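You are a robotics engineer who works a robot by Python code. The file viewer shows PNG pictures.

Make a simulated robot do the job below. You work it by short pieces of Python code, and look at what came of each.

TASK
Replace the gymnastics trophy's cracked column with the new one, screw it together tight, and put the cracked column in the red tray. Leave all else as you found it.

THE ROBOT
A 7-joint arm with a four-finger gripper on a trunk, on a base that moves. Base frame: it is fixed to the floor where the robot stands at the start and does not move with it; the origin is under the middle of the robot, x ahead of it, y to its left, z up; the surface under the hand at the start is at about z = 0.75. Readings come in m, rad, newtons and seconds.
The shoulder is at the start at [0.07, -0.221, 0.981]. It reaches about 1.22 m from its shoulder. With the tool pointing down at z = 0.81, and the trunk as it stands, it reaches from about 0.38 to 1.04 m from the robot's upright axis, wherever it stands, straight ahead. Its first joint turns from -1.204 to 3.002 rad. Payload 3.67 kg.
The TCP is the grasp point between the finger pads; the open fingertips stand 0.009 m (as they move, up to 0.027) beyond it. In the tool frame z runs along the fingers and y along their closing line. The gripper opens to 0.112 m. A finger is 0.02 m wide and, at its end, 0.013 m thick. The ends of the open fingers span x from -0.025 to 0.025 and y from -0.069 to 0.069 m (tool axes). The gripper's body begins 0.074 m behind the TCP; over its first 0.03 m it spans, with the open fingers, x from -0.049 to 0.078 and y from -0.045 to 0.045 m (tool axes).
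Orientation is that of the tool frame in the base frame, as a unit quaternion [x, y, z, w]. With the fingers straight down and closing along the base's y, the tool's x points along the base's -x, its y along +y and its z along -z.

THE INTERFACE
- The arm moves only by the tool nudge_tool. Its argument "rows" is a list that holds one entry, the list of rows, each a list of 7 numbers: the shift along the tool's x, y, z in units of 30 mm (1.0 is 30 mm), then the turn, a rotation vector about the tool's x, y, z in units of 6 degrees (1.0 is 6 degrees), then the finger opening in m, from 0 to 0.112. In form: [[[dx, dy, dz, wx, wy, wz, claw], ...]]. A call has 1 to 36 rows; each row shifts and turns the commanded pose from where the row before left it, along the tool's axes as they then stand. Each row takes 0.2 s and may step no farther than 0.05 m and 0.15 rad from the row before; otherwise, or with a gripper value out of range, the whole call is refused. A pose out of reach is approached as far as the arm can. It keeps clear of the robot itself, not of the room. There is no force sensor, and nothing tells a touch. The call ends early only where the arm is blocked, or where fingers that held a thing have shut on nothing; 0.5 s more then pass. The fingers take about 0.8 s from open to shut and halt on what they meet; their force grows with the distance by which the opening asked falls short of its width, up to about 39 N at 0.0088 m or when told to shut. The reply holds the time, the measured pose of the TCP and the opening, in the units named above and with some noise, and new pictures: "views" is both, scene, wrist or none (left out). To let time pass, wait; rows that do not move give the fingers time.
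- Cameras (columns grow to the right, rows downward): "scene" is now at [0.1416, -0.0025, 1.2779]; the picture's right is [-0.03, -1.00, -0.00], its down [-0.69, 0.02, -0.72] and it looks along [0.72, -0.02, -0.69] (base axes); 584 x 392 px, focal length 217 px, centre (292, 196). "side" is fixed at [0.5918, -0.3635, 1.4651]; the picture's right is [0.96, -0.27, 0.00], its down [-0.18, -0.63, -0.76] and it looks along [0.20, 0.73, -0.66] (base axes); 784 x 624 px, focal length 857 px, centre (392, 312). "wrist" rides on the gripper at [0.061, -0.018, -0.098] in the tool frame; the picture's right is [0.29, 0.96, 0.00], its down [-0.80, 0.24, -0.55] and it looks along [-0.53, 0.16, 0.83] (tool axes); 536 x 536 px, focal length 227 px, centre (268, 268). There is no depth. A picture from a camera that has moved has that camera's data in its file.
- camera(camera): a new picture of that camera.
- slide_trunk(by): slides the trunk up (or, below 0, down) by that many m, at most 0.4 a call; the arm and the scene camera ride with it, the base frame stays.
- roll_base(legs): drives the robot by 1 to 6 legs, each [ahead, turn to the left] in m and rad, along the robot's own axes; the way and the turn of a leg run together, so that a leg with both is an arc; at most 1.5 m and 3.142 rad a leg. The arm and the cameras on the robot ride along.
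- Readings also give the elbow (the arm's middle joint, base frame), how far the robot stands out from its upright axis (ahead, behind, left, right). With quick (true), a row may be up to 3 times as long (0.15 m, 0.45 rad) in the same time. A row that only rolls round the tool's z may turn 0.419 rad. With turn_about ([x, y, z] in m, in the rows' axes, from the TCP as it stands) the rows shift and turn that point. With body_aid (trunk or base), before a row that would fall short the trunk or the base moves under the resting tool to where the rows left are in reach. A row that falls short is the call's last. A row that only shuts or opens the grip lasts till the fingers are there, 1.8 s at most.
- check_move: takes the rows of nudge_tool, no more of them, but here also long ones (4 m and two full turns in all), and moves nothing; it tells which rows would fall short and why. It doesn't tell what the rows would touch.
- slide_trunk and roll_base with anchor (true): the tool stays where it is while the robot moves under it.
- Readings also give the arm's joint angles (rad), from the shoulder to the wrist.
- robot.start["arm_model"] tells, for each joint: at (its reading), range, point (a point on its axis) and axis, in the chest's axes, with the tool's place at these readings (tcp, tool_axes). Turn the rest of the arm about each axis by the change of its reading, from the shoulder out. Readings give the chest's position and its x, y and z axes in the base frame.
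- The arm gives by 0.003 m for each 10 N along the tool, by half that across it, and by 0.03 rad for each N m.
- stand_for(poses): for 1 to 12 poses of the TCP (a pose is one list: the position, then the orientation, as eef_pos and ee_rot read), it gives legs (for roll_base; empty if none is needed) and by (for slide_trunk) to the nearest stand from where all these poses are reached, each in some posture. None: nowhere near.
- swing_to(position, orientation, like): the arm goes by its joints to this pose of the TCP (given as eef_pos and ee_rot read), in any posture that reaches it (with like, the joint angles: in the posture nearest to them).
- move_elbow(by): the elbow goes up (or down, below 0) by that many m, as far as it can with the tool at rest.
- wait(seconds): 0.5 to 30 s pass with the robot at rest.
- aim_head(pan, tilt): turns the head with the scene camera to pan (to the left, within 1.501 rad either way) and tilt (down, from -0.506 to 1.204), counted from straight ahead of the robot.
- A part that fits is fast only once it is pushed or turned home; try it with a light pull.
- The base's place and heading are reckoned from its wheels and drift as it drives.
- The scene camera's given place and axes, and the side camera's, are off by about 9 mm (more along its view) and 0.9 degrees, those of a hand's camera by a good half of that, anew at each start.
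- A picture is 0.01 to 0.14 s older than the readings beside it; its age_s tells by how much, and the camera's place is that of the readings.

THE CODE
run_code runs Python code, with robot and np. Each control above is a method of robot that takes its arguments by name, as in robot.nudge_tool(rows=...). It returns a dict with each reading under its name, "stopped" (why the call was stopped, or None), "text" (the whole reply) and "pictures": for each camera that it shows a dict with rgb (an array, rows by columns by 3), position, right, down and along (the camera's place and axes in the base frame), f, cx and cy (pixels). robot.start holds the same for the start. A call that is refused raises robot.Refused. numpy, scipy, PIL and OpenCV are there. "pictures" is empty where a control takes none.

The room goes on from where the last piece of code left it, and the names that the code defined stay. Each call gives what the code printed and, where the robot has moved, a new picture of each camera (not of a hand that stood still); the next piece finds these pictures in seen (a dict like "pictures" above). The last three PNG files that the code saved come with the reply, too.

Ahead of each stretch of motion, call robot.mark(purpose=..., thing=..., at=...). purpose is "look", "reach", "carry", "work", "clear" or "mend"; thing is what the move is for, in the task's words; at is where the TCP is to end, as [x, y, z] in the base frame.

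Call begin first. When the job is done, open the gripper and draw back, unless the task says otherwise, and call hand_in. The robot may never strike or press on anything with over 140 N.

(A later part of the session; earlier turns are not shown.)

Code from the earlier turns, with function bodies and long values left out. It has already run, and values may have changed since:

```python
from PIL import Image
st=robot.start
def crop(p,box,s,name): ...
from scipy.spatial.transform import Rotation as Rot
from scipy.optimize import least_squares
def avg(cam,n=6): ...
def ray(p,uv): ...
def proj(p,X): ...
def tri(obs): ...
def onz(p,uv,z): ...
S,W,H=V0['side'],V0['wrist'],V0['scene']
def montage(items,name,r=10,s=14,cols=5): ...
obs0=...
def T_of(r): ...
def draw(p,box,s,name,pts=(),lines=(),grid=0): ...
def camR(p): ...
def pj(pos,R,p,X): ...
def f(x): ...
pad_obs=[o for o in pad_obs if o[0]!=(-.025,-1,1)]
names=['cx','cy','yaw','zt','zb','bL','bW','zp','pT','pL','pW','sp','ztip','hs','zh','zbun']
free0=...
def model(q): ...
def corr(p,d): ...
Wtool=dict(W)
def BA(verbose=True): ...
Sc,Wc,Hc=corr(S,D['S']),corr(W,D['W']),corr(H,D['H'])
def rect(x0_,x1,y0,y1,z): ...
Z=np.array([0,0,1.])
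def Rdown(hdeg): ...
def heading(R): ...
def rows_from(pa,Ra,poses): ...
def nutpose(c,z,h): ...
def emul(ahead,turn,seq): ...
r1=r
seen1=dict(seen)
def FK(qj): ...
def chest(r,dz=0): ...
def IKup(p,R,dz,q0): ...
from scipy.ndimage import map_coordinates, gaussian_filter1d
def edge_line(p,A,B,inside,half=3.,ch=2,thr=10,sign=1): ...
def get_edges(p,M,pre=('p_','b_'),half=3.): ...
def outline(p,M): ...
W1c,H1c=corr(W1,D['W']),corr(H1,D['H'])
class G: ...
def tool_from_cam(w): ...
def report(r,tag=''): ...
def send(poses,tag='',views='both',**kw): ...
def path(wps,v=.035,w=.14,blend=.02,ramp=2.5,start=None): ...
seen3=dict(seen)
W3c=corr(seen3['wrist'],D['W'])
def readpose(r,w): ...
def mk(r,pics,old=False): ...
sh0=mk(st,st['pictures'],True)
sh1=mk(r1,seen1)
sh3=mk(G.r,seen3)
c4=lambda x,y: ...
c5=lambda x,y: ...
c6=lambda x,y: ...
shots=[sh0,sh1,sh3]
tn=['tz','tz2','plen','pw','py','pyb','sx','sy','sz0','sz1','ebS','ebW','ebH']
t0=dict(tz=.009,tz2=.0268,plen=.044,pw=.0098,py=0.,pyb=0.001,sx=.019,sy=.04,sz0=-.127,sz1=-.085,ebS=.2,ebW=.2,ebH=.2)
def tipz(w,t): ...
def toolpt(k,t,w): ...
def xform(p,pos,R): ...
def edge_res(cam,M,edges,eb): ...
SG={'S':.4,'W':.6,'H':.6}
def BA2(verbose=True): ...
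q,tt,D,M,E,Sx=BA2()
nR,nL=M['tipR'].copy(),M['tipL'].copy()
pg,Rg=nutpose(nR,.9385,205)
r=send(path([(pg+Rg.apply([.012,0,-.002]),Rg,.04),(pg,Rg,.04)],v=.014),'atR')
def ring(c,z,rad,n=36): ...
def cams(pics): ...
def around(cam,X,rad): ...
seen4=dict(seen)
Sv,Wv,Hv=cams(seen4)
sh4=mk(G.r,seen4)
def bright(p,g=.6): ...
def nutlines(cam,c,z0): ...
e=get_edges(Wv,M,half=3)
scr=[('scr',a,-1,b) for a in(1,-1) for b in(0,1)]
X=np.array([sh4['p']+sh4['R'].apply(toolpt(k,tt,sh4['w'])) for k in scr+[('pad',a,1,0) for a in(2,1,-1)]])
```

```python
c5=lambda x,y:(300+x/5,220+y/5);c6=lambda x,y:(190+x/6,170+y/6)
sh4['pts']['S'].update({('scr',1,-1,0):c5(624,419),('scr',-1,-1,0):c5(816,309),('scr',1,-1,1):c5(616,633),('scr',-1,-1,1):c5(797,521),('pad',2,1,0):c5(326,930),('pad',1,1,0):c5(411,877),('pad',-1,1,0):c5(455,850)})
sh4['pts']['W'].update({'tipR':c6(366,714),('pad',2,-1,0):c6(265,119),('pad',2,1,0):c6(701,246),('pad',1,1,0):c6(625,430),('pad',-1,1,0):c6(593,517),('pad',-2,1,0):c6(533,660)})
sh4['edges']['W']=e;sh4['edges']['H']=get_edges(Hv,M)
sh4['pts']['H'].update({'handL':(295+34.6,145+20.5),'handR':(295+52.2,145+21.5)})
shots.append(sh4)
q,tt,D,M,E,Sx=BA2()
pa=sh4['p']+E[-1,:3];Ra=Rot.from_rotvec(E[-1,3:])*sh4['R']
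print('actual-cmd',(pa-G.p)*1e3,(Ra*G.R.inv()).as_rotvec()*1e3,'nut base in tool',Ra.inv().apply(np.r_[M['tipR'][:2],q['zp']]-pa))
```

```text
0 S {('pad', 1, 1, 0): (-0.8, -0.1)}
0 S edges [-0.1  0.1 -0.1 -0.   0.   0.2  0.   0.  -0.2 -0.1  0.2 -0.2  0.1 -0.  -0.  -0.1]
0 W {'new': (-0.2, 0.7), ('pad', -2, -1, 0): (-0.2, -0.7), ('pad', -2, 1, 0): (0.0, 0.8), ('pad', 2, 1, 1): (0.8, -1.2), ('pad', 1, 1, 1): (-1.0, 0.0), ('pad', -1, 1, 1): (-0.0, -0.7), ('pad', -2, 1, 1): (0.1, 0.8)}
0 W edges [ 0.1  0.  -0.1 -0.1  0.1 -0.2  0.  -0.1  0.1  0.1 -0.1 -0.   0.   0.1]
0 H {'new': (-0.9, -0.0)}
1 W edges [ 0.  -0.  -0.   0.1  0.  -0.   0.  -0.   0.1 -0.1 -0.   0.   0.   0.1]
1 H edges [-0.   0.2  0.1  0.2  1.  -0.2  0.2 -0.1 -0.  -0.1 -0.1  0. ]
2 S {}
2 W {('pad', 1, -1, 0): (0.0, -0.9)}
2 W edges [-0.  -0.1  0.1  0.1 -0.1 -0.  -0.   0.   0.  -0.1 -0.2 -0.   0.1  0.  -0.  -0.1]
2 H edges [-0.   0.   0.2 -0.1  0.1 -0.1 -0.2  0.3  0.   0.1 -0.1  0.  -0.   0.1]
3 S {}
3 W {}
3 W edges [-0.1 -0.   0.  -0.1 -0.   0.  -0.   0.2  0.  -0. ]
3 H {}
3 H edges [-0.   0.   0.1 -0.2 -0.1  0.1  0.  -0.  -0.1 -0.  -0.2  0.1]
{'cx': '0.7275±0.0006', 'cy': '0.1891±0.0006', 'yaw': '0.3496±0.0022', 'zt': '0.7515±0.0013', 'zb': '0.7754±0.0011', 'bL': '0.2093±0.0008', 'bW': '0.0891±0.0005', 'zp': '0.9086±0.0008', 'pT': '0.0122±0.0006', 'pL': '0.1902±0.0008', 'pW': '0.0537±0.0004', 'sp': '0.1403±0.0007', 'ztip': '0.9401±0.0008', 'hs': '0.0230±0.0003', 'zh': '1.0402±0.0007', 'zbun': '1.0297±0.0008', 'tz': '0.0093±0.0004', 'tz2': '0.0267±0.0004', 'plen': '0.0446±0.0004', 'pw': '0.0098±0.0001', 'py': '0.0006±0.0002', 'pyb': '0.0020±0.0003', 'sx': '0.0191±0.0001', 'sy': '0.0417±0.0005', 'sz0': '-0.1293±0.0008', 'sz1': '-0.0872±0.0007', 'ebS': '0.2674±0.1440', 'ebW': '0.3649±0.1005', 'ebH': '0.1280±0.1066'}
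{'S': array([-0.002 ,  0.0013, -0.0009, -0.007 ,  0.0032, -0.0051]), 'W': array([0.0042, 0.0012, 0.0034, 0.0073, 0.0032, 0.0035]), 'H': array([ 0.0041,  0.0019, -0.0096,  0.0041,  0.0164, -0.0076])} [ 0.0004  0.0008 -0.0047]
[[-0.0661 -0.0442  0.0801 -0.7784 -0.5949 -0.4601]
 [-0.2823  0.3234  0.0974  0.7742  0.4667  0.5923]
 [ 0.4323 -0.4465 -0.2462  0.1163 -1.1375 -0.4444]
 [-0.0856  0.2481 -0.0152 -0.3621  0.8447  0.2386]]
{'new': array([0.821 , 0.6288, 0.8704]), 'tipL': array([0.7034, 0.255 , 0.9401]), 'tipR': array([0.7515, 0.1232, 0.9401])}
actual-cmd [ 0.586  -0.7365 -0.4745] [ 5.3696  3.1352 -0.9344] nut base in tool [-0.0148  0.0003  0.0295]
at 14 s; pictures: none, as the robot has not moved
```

```python
OFF=np.array([-.015,0,0])
def ease(total,step,ramp=2.):
    n=1
    while True:
        k=np.arange(n)+.5;vel=np.minimum(1,np.minimum(k,n-k)/ramp)
        if vel.sum()*step>=abs(total):return vel/vel.sum()
        n+=1
def turnrows(deg,g,dz=0,step=.14,dxy=(0,0)):
    """rows about the nut axis; updates the commanded pose"""
    rows=[]
    for f_ in ease(np.radians(deg),step):
        c=G.p+G.R.apply(OFF);d=np.r_[dxy,dz]*f_;a=-np.radians(deg)*f_
        rows.append([*map(float,G.R.inv().apply(d)/.03),0.,0.,float(a/np.radians(6)),float(g)])
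        G.R=G.R*Rot.from_rotvec([0,0,a]);G.p=c+d-G.R.apply(OFF)
    G.g=g;return rows
def griprow(g): G.g=g;return [[0.,0.,0.,0.,0.,0.,float(g)]]
def sendturn(fn,tag):
    sv=(G.p.copy(),G.R,G.g)
    try: r=robot.nudge_tool(rows=[fn()],turn_about=[float(v) for v in OFF],views='both')
    except robot.Refused:
        G.p,G.R,G.g=sv;raise
    report(r,tag)
    if r['stopped']:print(r['text']);raise RuntimeError('stopped')
    return r
def snap():
    pics=dict(G.r['pictures']);pics['side']=robot.camera(camera='side')['pictures']['side'];G.log[-1]['pics']=pics;return pics
robot.mark(purpose="work",thing="nut above the cracked column",at=[float(v) for v in nutpose(nR,.9385,385)[0]])
sendturn(lambda:griprow(.018)+turnrows(45,.018,.0003,.12),'R45')
```

```text
R45[5] t=16.6 cmd [0.7462 0.1095 0.9388] h250.0 | eef-cmd mm [-0.1 -0.3 -0.3] rot mrad [7.2 0.2 0.9] | w 0.0260
    cam-cmd mm [ 0.3  0.8 -0.4] rot [ 5.7 -0.7 -0.2] J [2.71, 0.415, 0.237, 2.199, -0.75, -0.721, -0.058] stopped None
at 17 s; pictures: scene, wrist, side
```

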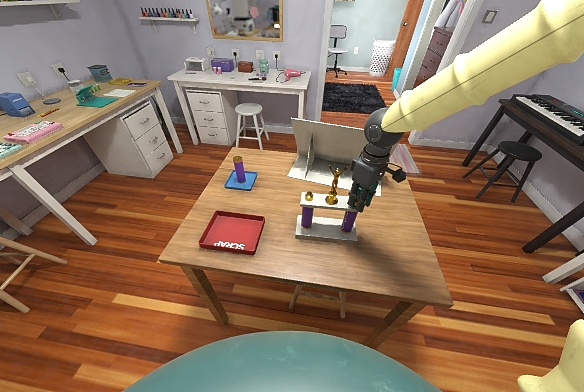

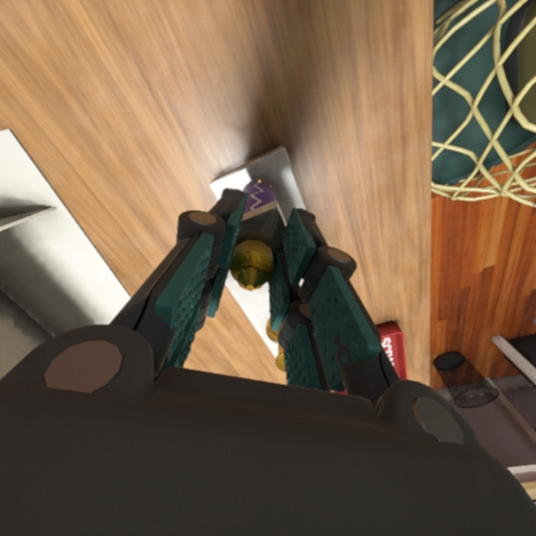

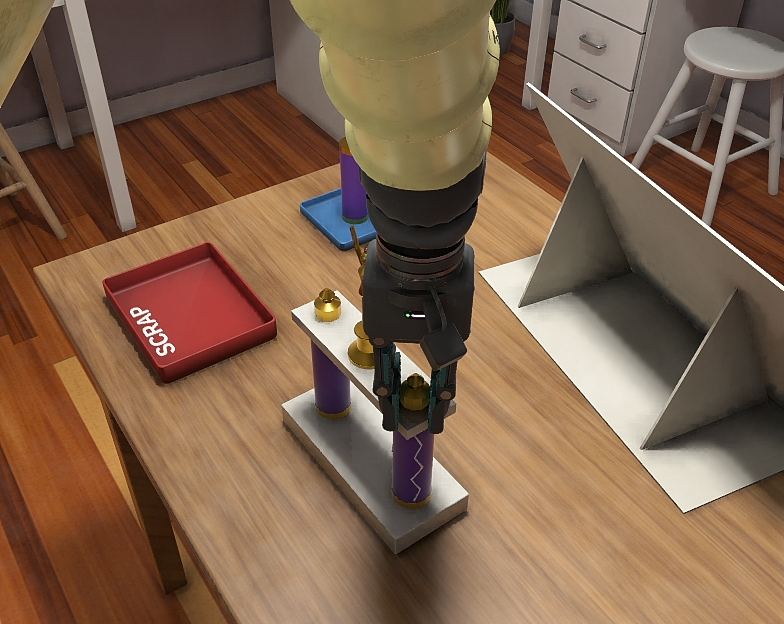

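```python
seen5=dict(seen);G.log[-1]['pics']=seen5
def strip(items,name,s,g=.65):
    ims=[]
    for p,box in items:
        im=Image.fromarray((255*(np.asarray(p['rgb'],float)/255)**g).astype(np.uint8)).crop(box);ims.append(im.resize((im.width*s,im.height*s),Image.BICUBIC))
    Mi=Image.new('RGB',(sum(i.width for i in ims),max(i.height for i in ims)));x=0
    for i in ims:Mi.paste(i,(x,0));x+=i.width
    Mi.save(name)
strip([(S,(385,360,445,430)),(seen5['side'],(385,360,445,430))],'a.png',12)
strip([(seen4['wrist'],(222,230,282,300)),(seen5['wrist'],(222,230,282,300))],'b.png',12)
def base_pose(side,pre=('b_',),q0=None,half=3):
    q0=dict(q0 or q);cam=dict(Sx);cam['rgb']=side['rgb'];ed=get_edges(cam,model(q0),pre,half)
    def f(x):
        qq=dict(q0);qq['cx']+=x[0];qq['cy']+=x[1];qq['yaw']+=x[2];return np.r_[edge_res(cam,model(qq),ed,tt['ebS']),x*10]
    s=least_squares(f,[0,0,0],x_scale=.001,loss='soft_l1',f_scale=.3);return np.round(s.x*1e3,2),len(ed),round(float(np.abs(s.fun).max()),2)
for pic in(S,seen4['side'],seen5['side']):print(base_pose(pic),base_pose(pic,('p_',)))
Sv,Wv,Hv=cams(seen5);pa,Ra=readpose(G.r,seen5['wrist'])
L=[pa+Ra.apply(rect(-.028,.028,-.04,.04,z)) for z in(-.1,)]
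draw(bright(Sv),(330,220,490,450),5,'c.png',lines=[proj(Sv,l) for l in L])
```

```text
(array([-0.08, -0.  , -0.12]), 4, 0.2) (array([-0.03, -0.06,  1.19]), 4, 0.08)
(array([-0.04, -0.02, -0.02]), 4, 0.2) (array([-0.01, -0.02,  1.1 ]), 3, 0.11)
(array([ 0.05, -0.06, -2.09]), 4, 0.7) (array([ 0.01, -0.14,  1.69]), 3, 0.1)
at 17 s; pictures: a.png, b.png, c.png
```

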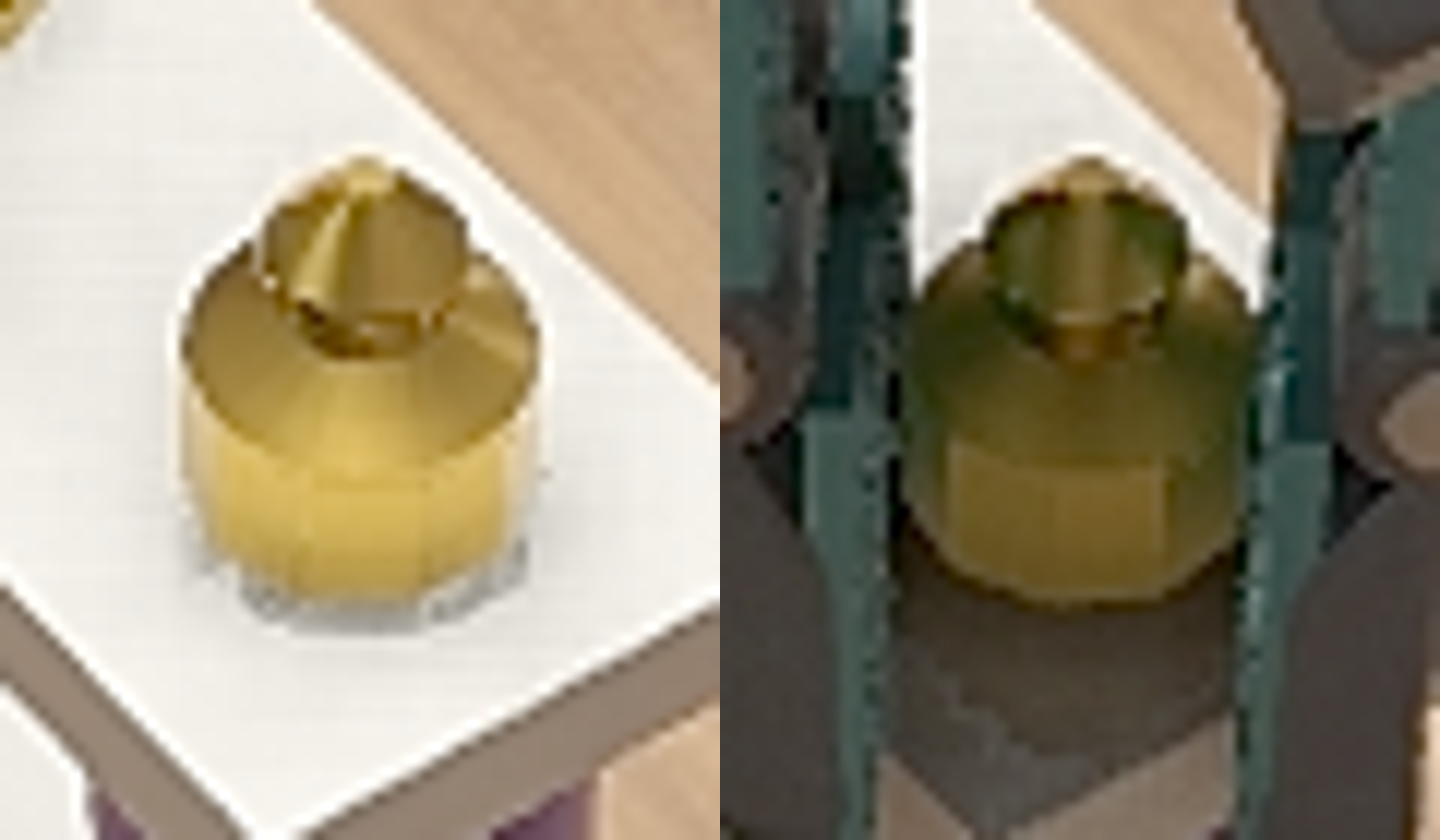

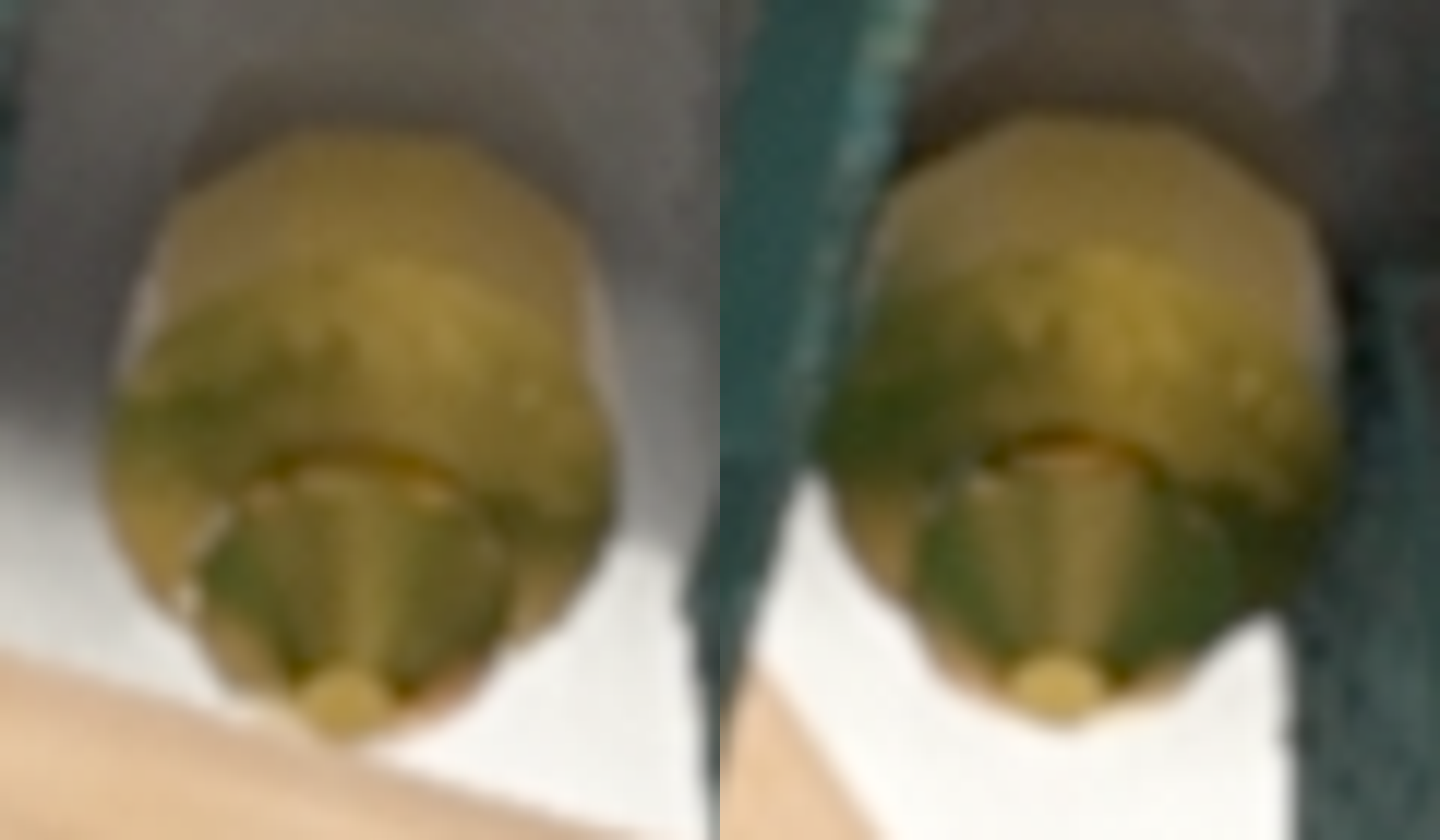

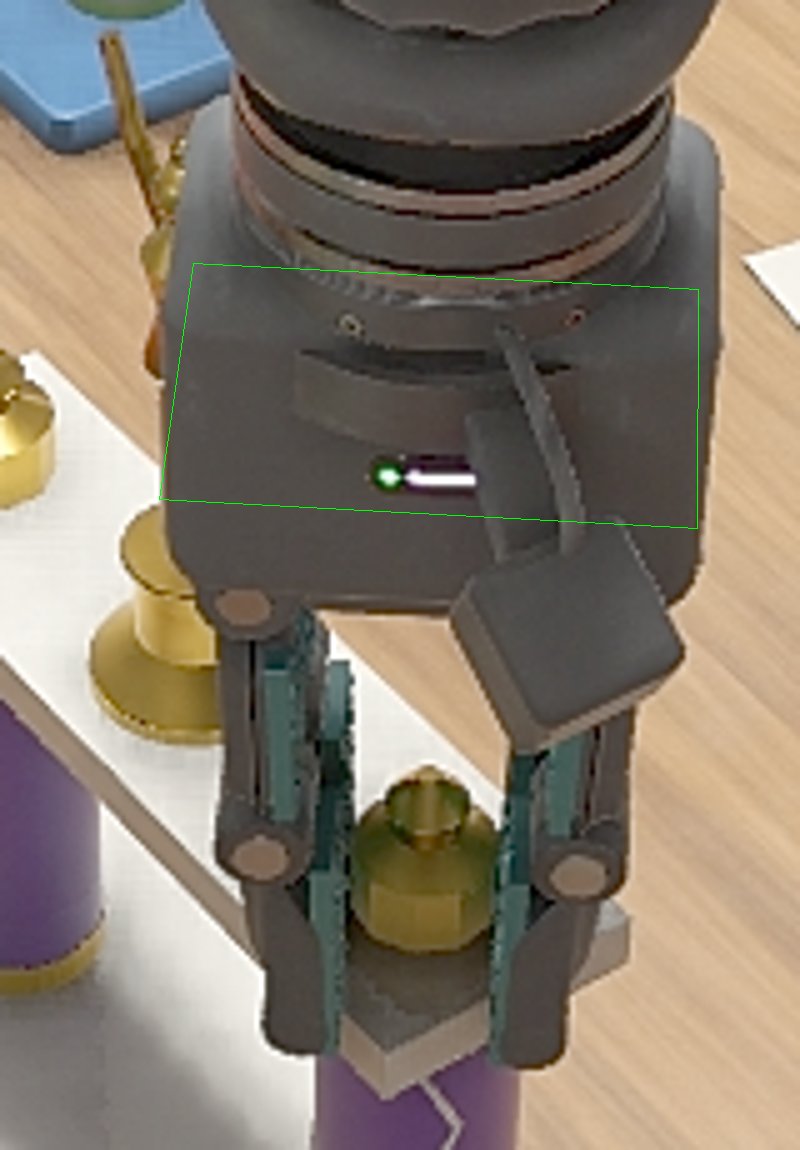

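```python
sendturn(lambda:turnrows(132,.018,.0004,.145),'R1')
pics=snap();print(G.r['elbow'])
strip([(seen5['wrist'],(222,230,282,300)),(pics['wrist'],(222,230,282,300))],'b.png',12)
```

```text
R1[6] t=20.4 cmd [0.7652 0.1292 0.9392] h22.0 | eef-cmd mm [ 0.1 -0.5 -1.3] rot mrad [ 3.9  0.8 -3.7] | w 0.0259
    cam-cmd mm [ 0.8  0.6 -0.2] rot [ 6.3  1.  -2.9] J [2.471, 0.752, 0.625, 2.136, -1.122, -1.079, -2.059] stopped None
[0.6866, -0.2985, 1.3686]
at 20 s; pictures: scene, wrist, side, b.png
```

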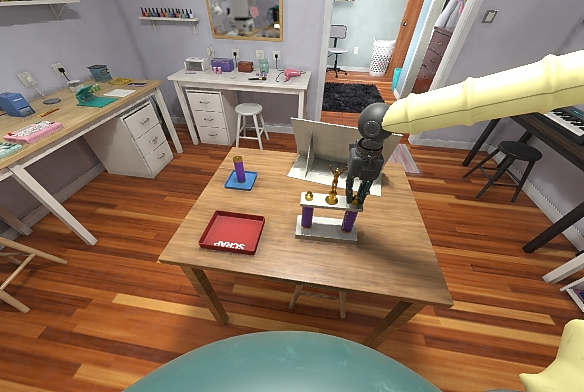

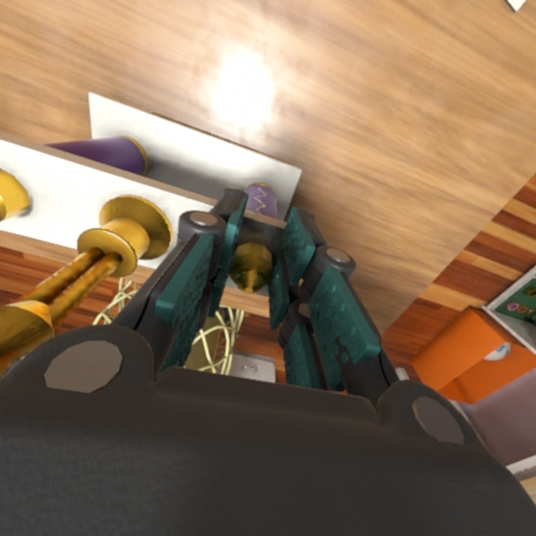

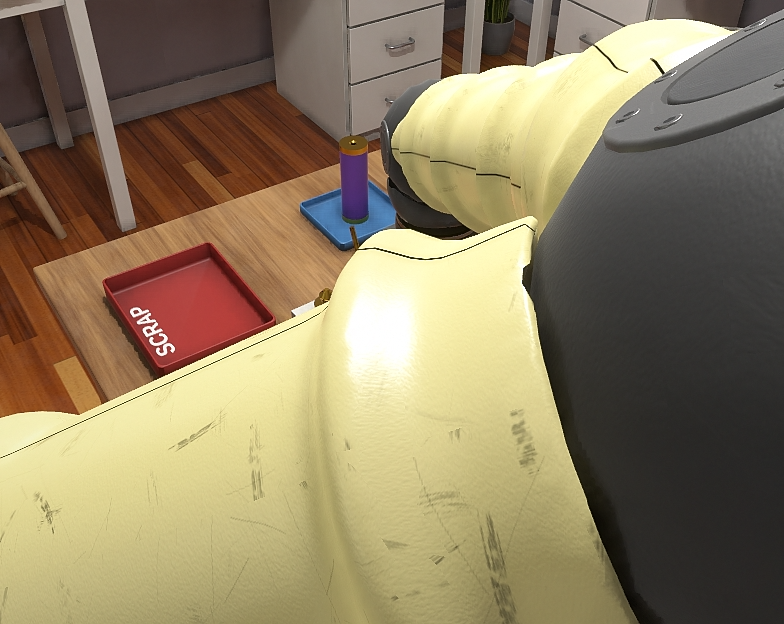

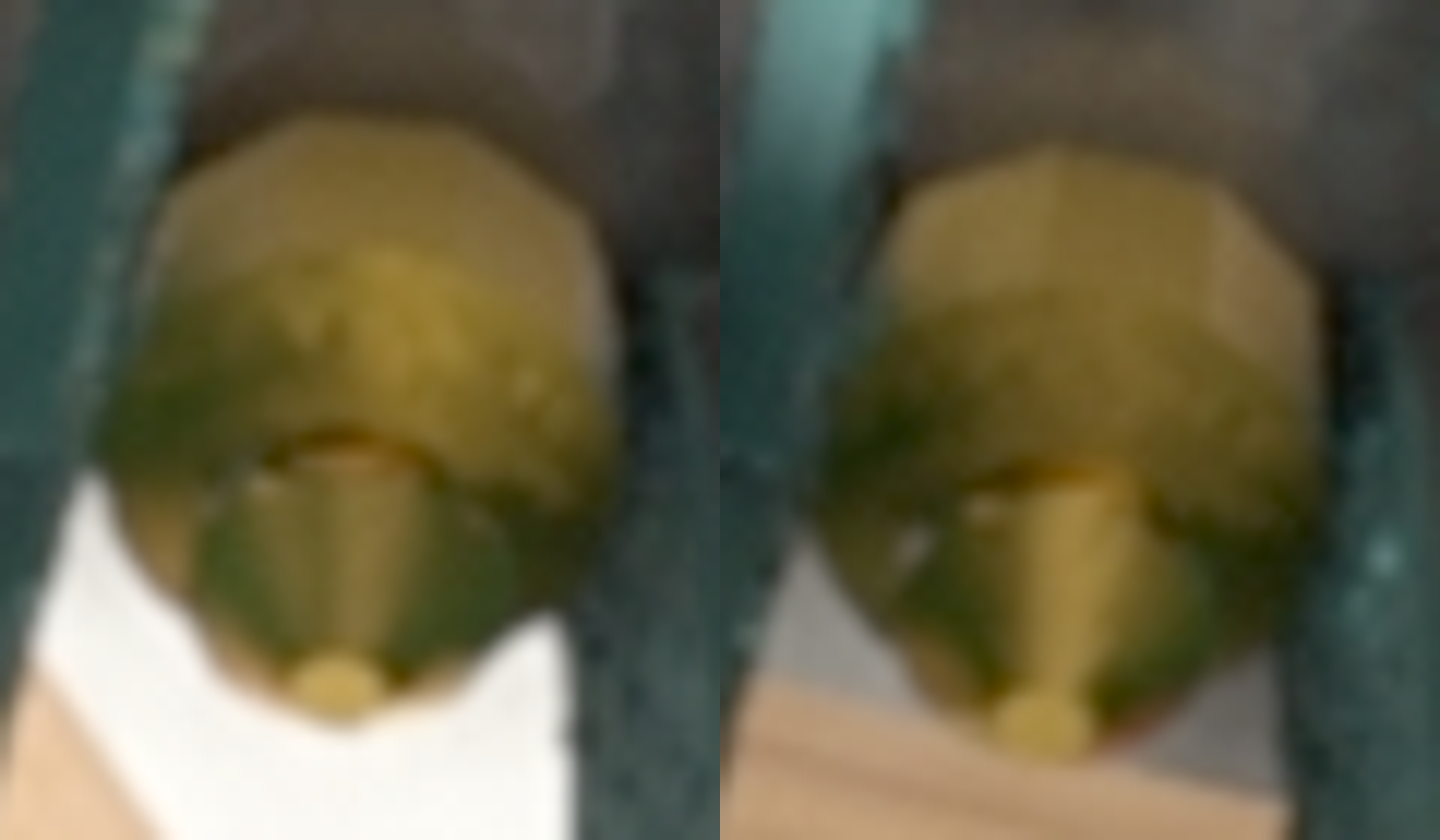

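```python
seen6=dict(seen);Sv,Wv,Hv=cams(seen6);sh6=mk(G.r,seen6)
sh6['edges']['W']=get_edges(Wv,M,half=4);sh6['edges']['H']=get_edges(Hv,M)
sh5=mk(G.log[5]['r'],seen5);sh5['edges']['W']=get_edges(cams(seen5)[1],M,half=3)
shots+= [sh5,sh6]
q,tt,D,M,E,Sx=BA2()
Sv,Wv,Hv=cams(seen6)
draw(bright(Wv),(0,80,320,340),4,'a.png',[u for x in sh6['edges']['W'] for u in x[2]],outline(Wv,M))
strip([(S,(280,220,380,320)),(seen6['side'],(280,220,380,320))],'b.png',7)
for j,uv in((3,(222+346/12,230+705/12)),(4,(222+338/12,230+685/12)),(5,(222+322/12,230+725/12))):
    sh=shots[j];pa=sh['p']+E[j,:3];Ra=Rot.from_rotvec(E[j,3:])*sh['R'];cam=xform(corr(Wtool,D['W']),pa,Ra)
    print(Ra.inv().apply(M['tipR']-pa),proj(cam,M['tipR'])-uv,proj(cam,M['tipR']+Z*.001)-uv)
```

```text
0 S {('pad', 1, 1, 0): (-0.7, -0.1)}
0 S edges [ 0.   0.2 -0.1 -0.1  0.1  0.3  0.1  0.  -0.3 -0.2  0.2 -0.1 -0.1 -0.2 -0.  -0.1]
0 W {('pad', -2, -1, 0): (-0.2, -0.8), ('pad', -2, 1, 0): (-0.0, 0.8), ('pad', 2, -1, 1): (-0.3, 0.7), ('pad', 2, 1, 1): (0.7, -1.1), ('pad', 1, 1, 1): (-1.0, 0.0), ('pad', -1, 1, 1): (-0.0, -0.8)}
0 W edges [ 0.1  0.  -0.1 -0.1  0.1 -0.1 -0.  -0.1  0.1  0.1 -0.2 -0.1  0.   0.1]
0 H {'new': (-0.9, -0.0)}
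1 W edges [ 0.   0.  -0.1  0.1  0.1  0.  -0.  -0.1  0.1 -0.1 -0.1 -0.1  0.   0.1]
1 H edges [-0.   0.1  0.1  0.2  1.1 -0.2  0.2 -0.1 -0.  -0.2 -0.1  0. ]
2 S {}
2 W {('pad', 1, -1, 0): (-0.0, -0.9)}
2 W edges [-0.  -0.1  0.1  0.  -0.1  0.  -0.   0.   0.  -0.2 -0.2 -0.1 -0.1 -0.1 -0.  -0.1]
2 H edges [ 0.   0.   0.2 -0.1  0.1 -0.1 -0.2  0.2 -0.   0.1 -0.1 -0.  -0.1  0.1]
3 S {}
3 W {}
3 W edges [-0.  -0.  -0.  -0.2  0.   0.  -0.1  0.1  0.  -0.1]
3 H {}
3 H edges [ 0.   0.   0.1 -0.2 -0.2  0.1 -0.  -0.  -0.1 -0.1 -0.2  0.1]
4 W edges [-0.   0.2 -0.3  0.8  1.  -0.7  0.3 -0.7]
5 W edges [-0.2 -0.1 -0.1  0.   3.6  3.5 -0.2  0.2  0.1  0.3 -0.   0. ]
5 H edges [-0.   0.   0.1 -0.2 -0.2  0.3 -0.1 -0.  -0.   0.1]
{'cx': '0.7271±0.0004', 'cy': '0.1891±0.0004', 'yaw': '0.3507±0.0020', 'zt': '0.7516±0.0012', 'zb': '0.7757±0.0009', 'bL': '0.2087±0.0007', 'bW': '0.0883±0.0005', 'zp': '0.9088±0.0007', 'pT': '0.0124±0.0006', 'pL': '0.1896±0.0006', 'pW': '0.0535±0.0003', 'sp': '0.1401±0.0006', 'ztip': '0.9403±0.0007', 'hs': '0.0230±0.0003', 'zh': '1.0403±0.0007', 'zbun': '1.0297±0.0008', 'tz': '0.0093±0.0004', 'tz2': '0.0267±0.0004', 'plen': '0.0446±0.0004', 'pw': '0.0099±0.0001', 'py': '0.0007±0.0002', 'pyb': '0.0021±0.0003', 'sx': '0.0191±0.0001', 'sy': '0.0416±0.0005', 'sz0': '-0.1292±0.0008', 'sz1': '-0.0872±0.0007', 'ebS': '0.4085±0.1533', 'ebW': '0.4430±0.1041', 'ebH': '0.1659±0.0983'}
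{'S': array([-0.002 ,  0.0013, -0.0002, -0.007 ,  0.0029, -0.0053]), 'W': array([0.0042, 0.0011, 0.0033, 0.0066, 0.0033, 0.0032]), 'H': array([ 0.0041,  0.0019, -0.0093,  0.0039,  0.0162, -0.0077])} [ 0.0004  0.0005 -0.0041]
[[-0.0917 -0.0595 -0.0217 -1.0545 -0.24   -0.4425]
 [-0.3262  0.4012 -0.0364  0.5629  0.7901  0.8957]
 [ 0.3326 -0.1704 -0.3507 -0.2722 -0.9273 -0.0746]
 [-0.2615  0.4821 -0.0469 -0.5748  0.553   0.7228]
 [-0.1385 -0.3834  0.4139 -0.5482  0.8253  0.2795]
 [ 0.4967 -0.1187 -0.027  -1.3676  1.6377 -1.357 ]]
{'new': array([0.8201, 0.6285, 0.8705]), 'tipL': array([0.703 , 0.2549, 0.9403]), 'tipR': array([0.7512, 0.1233, 0.9403])}
[-0.0147  0.0005 -0.0023] [0.2521 0.8893] [0.1553 2.0943]
[-0.0149  0.     -0.0014] [0.0591 1.5889] [-0.0518  2.7855]
[-0.016  -0.0002 -0.0019] [0.4693 0.3726] [0.3413 1.5733]
at 20 s; pictures: a.png, b.png
```

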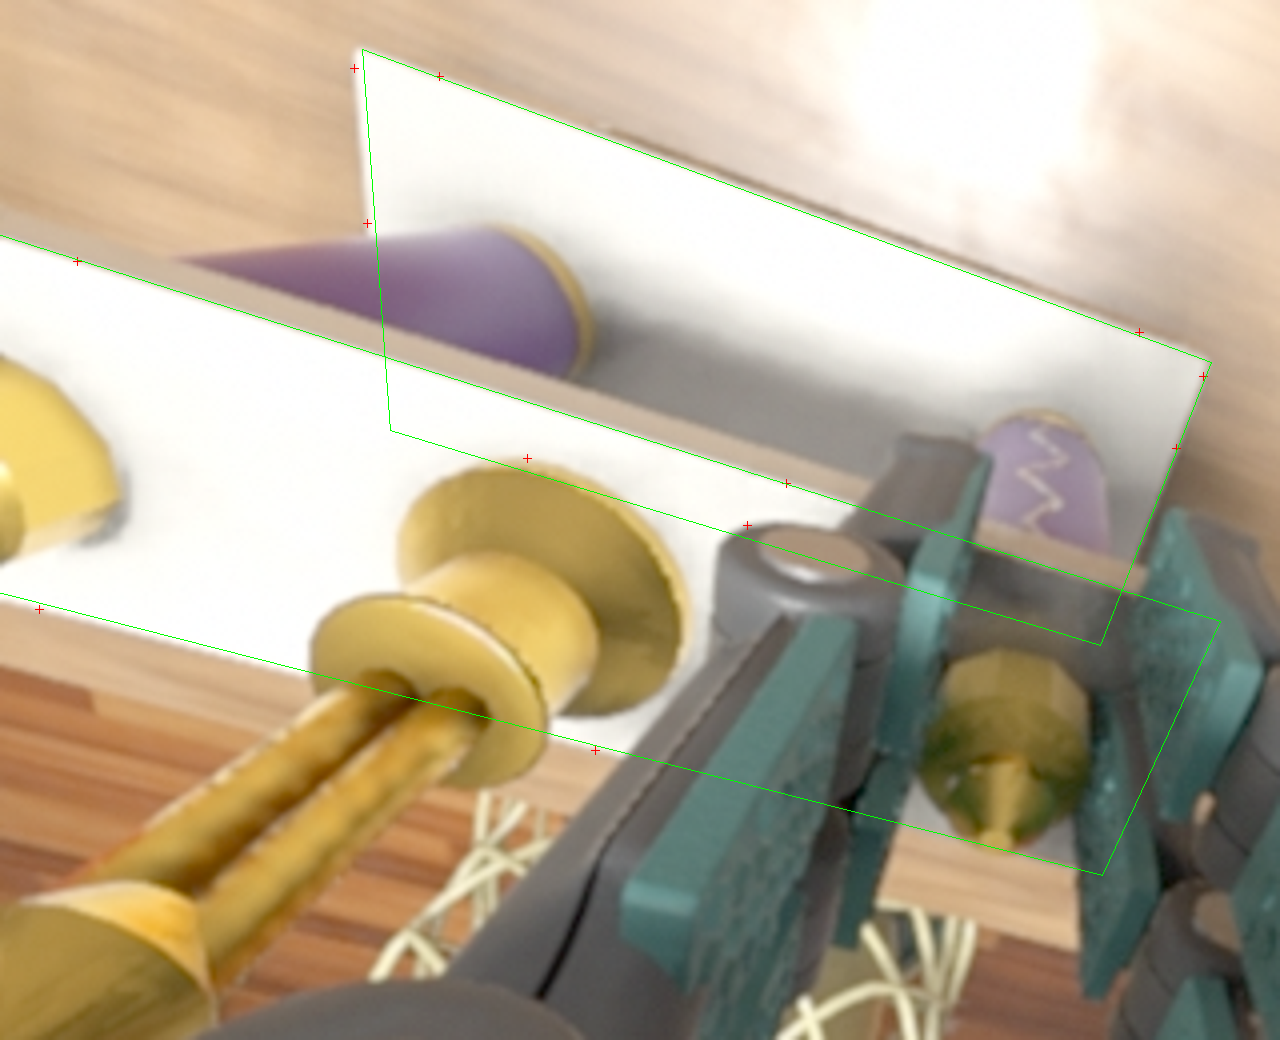

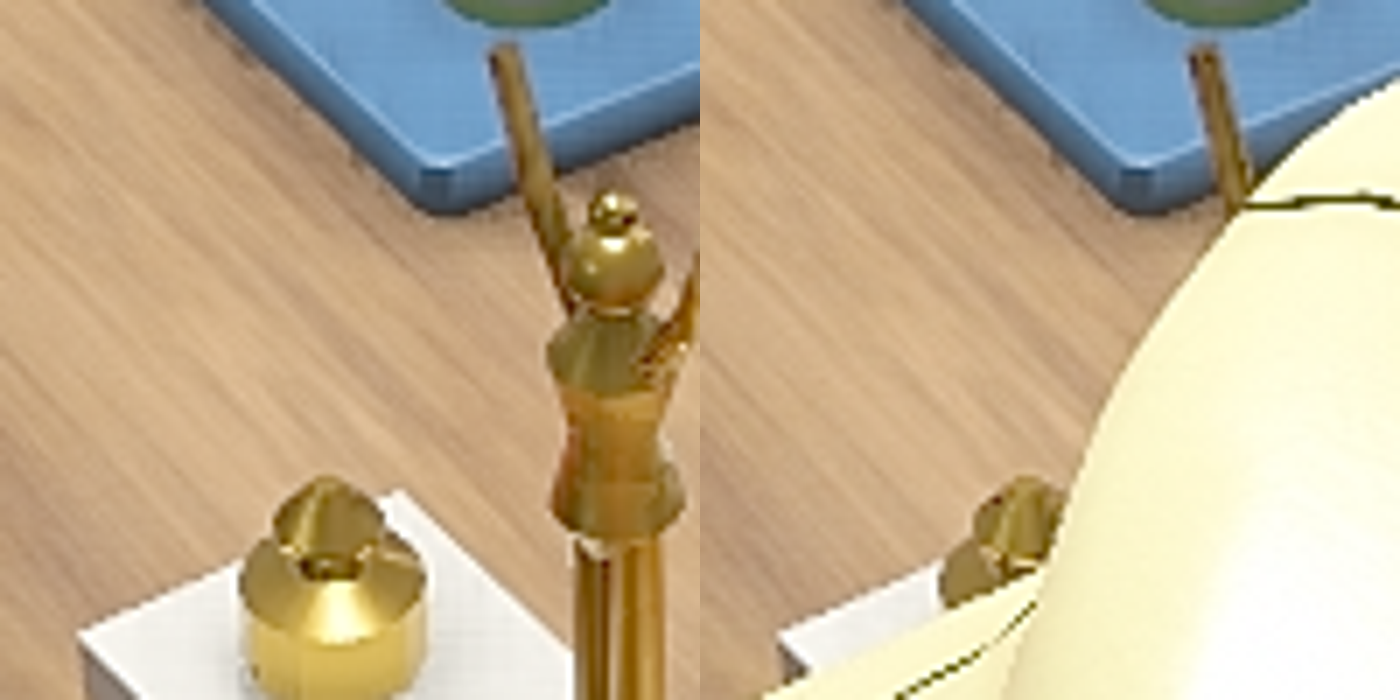

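```python
sh6['edges']['W']=[x for x in sh6['edges']['W'] if x[:2]!=('b_nL','b_nR')];shots=[s_ for s_ in shots if s_ is not sh5]
try: sendturn(lambda:griprow(.036)+turnrows(-180,.036,0,.3),'back')
except robot.Refused as ex:
    print(ex);sendturn(lambda:griprow(.036)+turnrows(-180,.036,0,.148),'back')
pics=snap();print(G.r['elbow'])
strip([(seen4['wrist'],(222,230,282,300)),(pics['wrist'],(222,230,282,300))],'b.png',12)
```

```text
row 3 steps farther than a row can; nothing moved
back[7] t=26.2 cmd [0.7374 0.1179 0.9392] h202.0 | eef-cmd mm [-0.4 -2.4 -1. ] rot mrad [ 6.7 -2.8 -1.7] | w 0.0367
    cam-cmd mm [ 1.4  0.  -2. ] rot [ 4.2 -1.4 -2.1] J [2.744, 0.227, 0.136, 2.208, -0.464, -0.602, 0.548] stopped None
[0.5446, -0.1161, 1.5353]
at 26 s; pictures: scene, wrist, side, b.png
```

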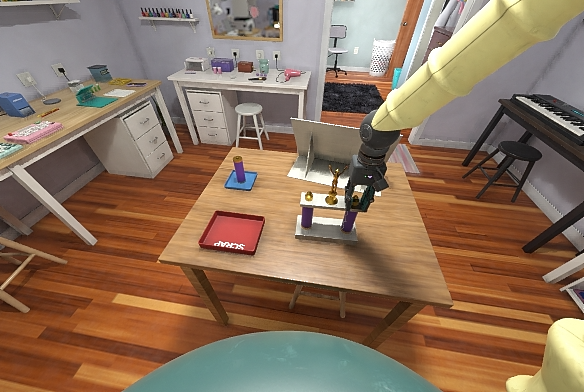

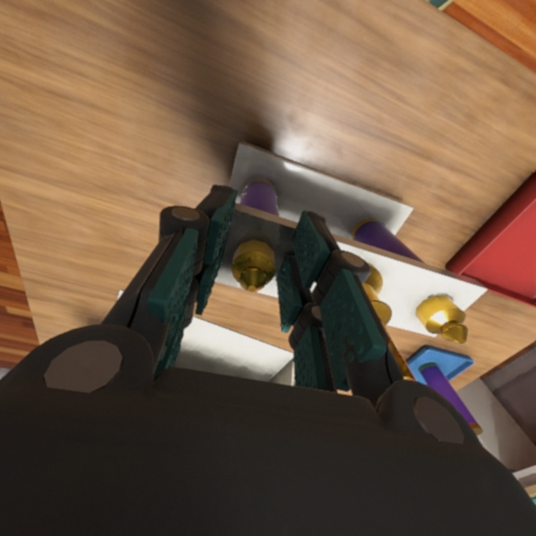

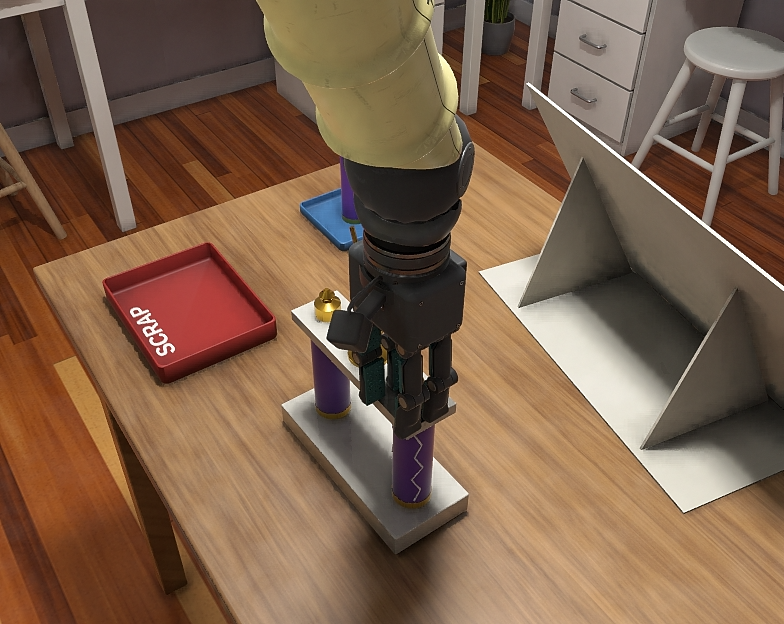

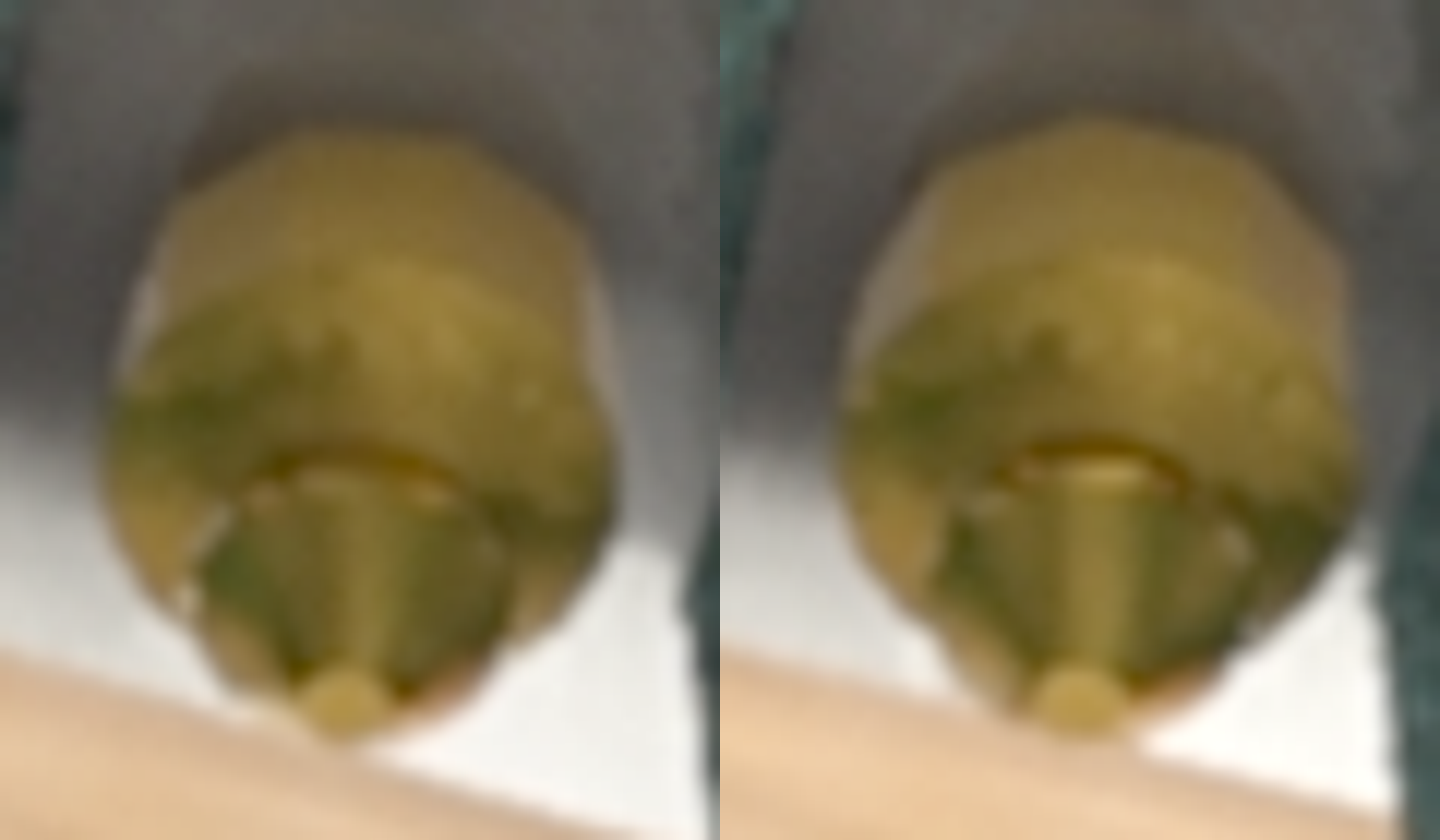

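```python
sendturn(lambda:griprow(.016)+turnrows(48,.016,.0002,.148),'R2a')
pics=snap()
strip([(S,(395,365,435,420)),(seen5['side'],(395,365,435,420)),(pics['side'],(395,365,435,420))],'a.png',14)
strip([(G.log[7]['pics']['wrist'],(222,230,282,300)),(pics['wrist'],(222,230,282,300))],'b.png',12)
def tiprow(side,u=415.4,v=373.5):
    im=np.asarray(side['rgb'],float)[...,2];ss=np.arange(-14,5,.1)
    val=np.mean([map_coordinates(im,[v+ss-.5,np.full_like(ss,u+du-.5)],order=1) for du in(-1,0,1)],0);g=gaussian_filter1d(val,5,order=1);return v+ss[g.argmin()]
print([tiprow(x) for x in(S,seen5['side'],pics['side'])],base_pose(pics['side']))
```

```text
R2a[8] t=28.7 cmd [0.7462 0.1095 0.9394] h250.0 | eef-cmd mm [ 0.3  0.  -0.1] rot mrad [ 4.9  3.4 -3.6] | w 0.0256
    cam-cmd mm [ 0.8  1.3 -1.2] rot [ 4.5  1.1 -3.8] J [2.707, 0.422, 0.244, 2.197, -0.756, -0.728, -0.049] stopped None
[np.float64(373.09999999999997), np.float64(373.09999999999997), np.float64(372.99999999999994)] (array([ 0.04, -0.28, -1.85]), 4, 1.84)
at 29 s; pictures: scene, wrist, side, a.png, b.png
```

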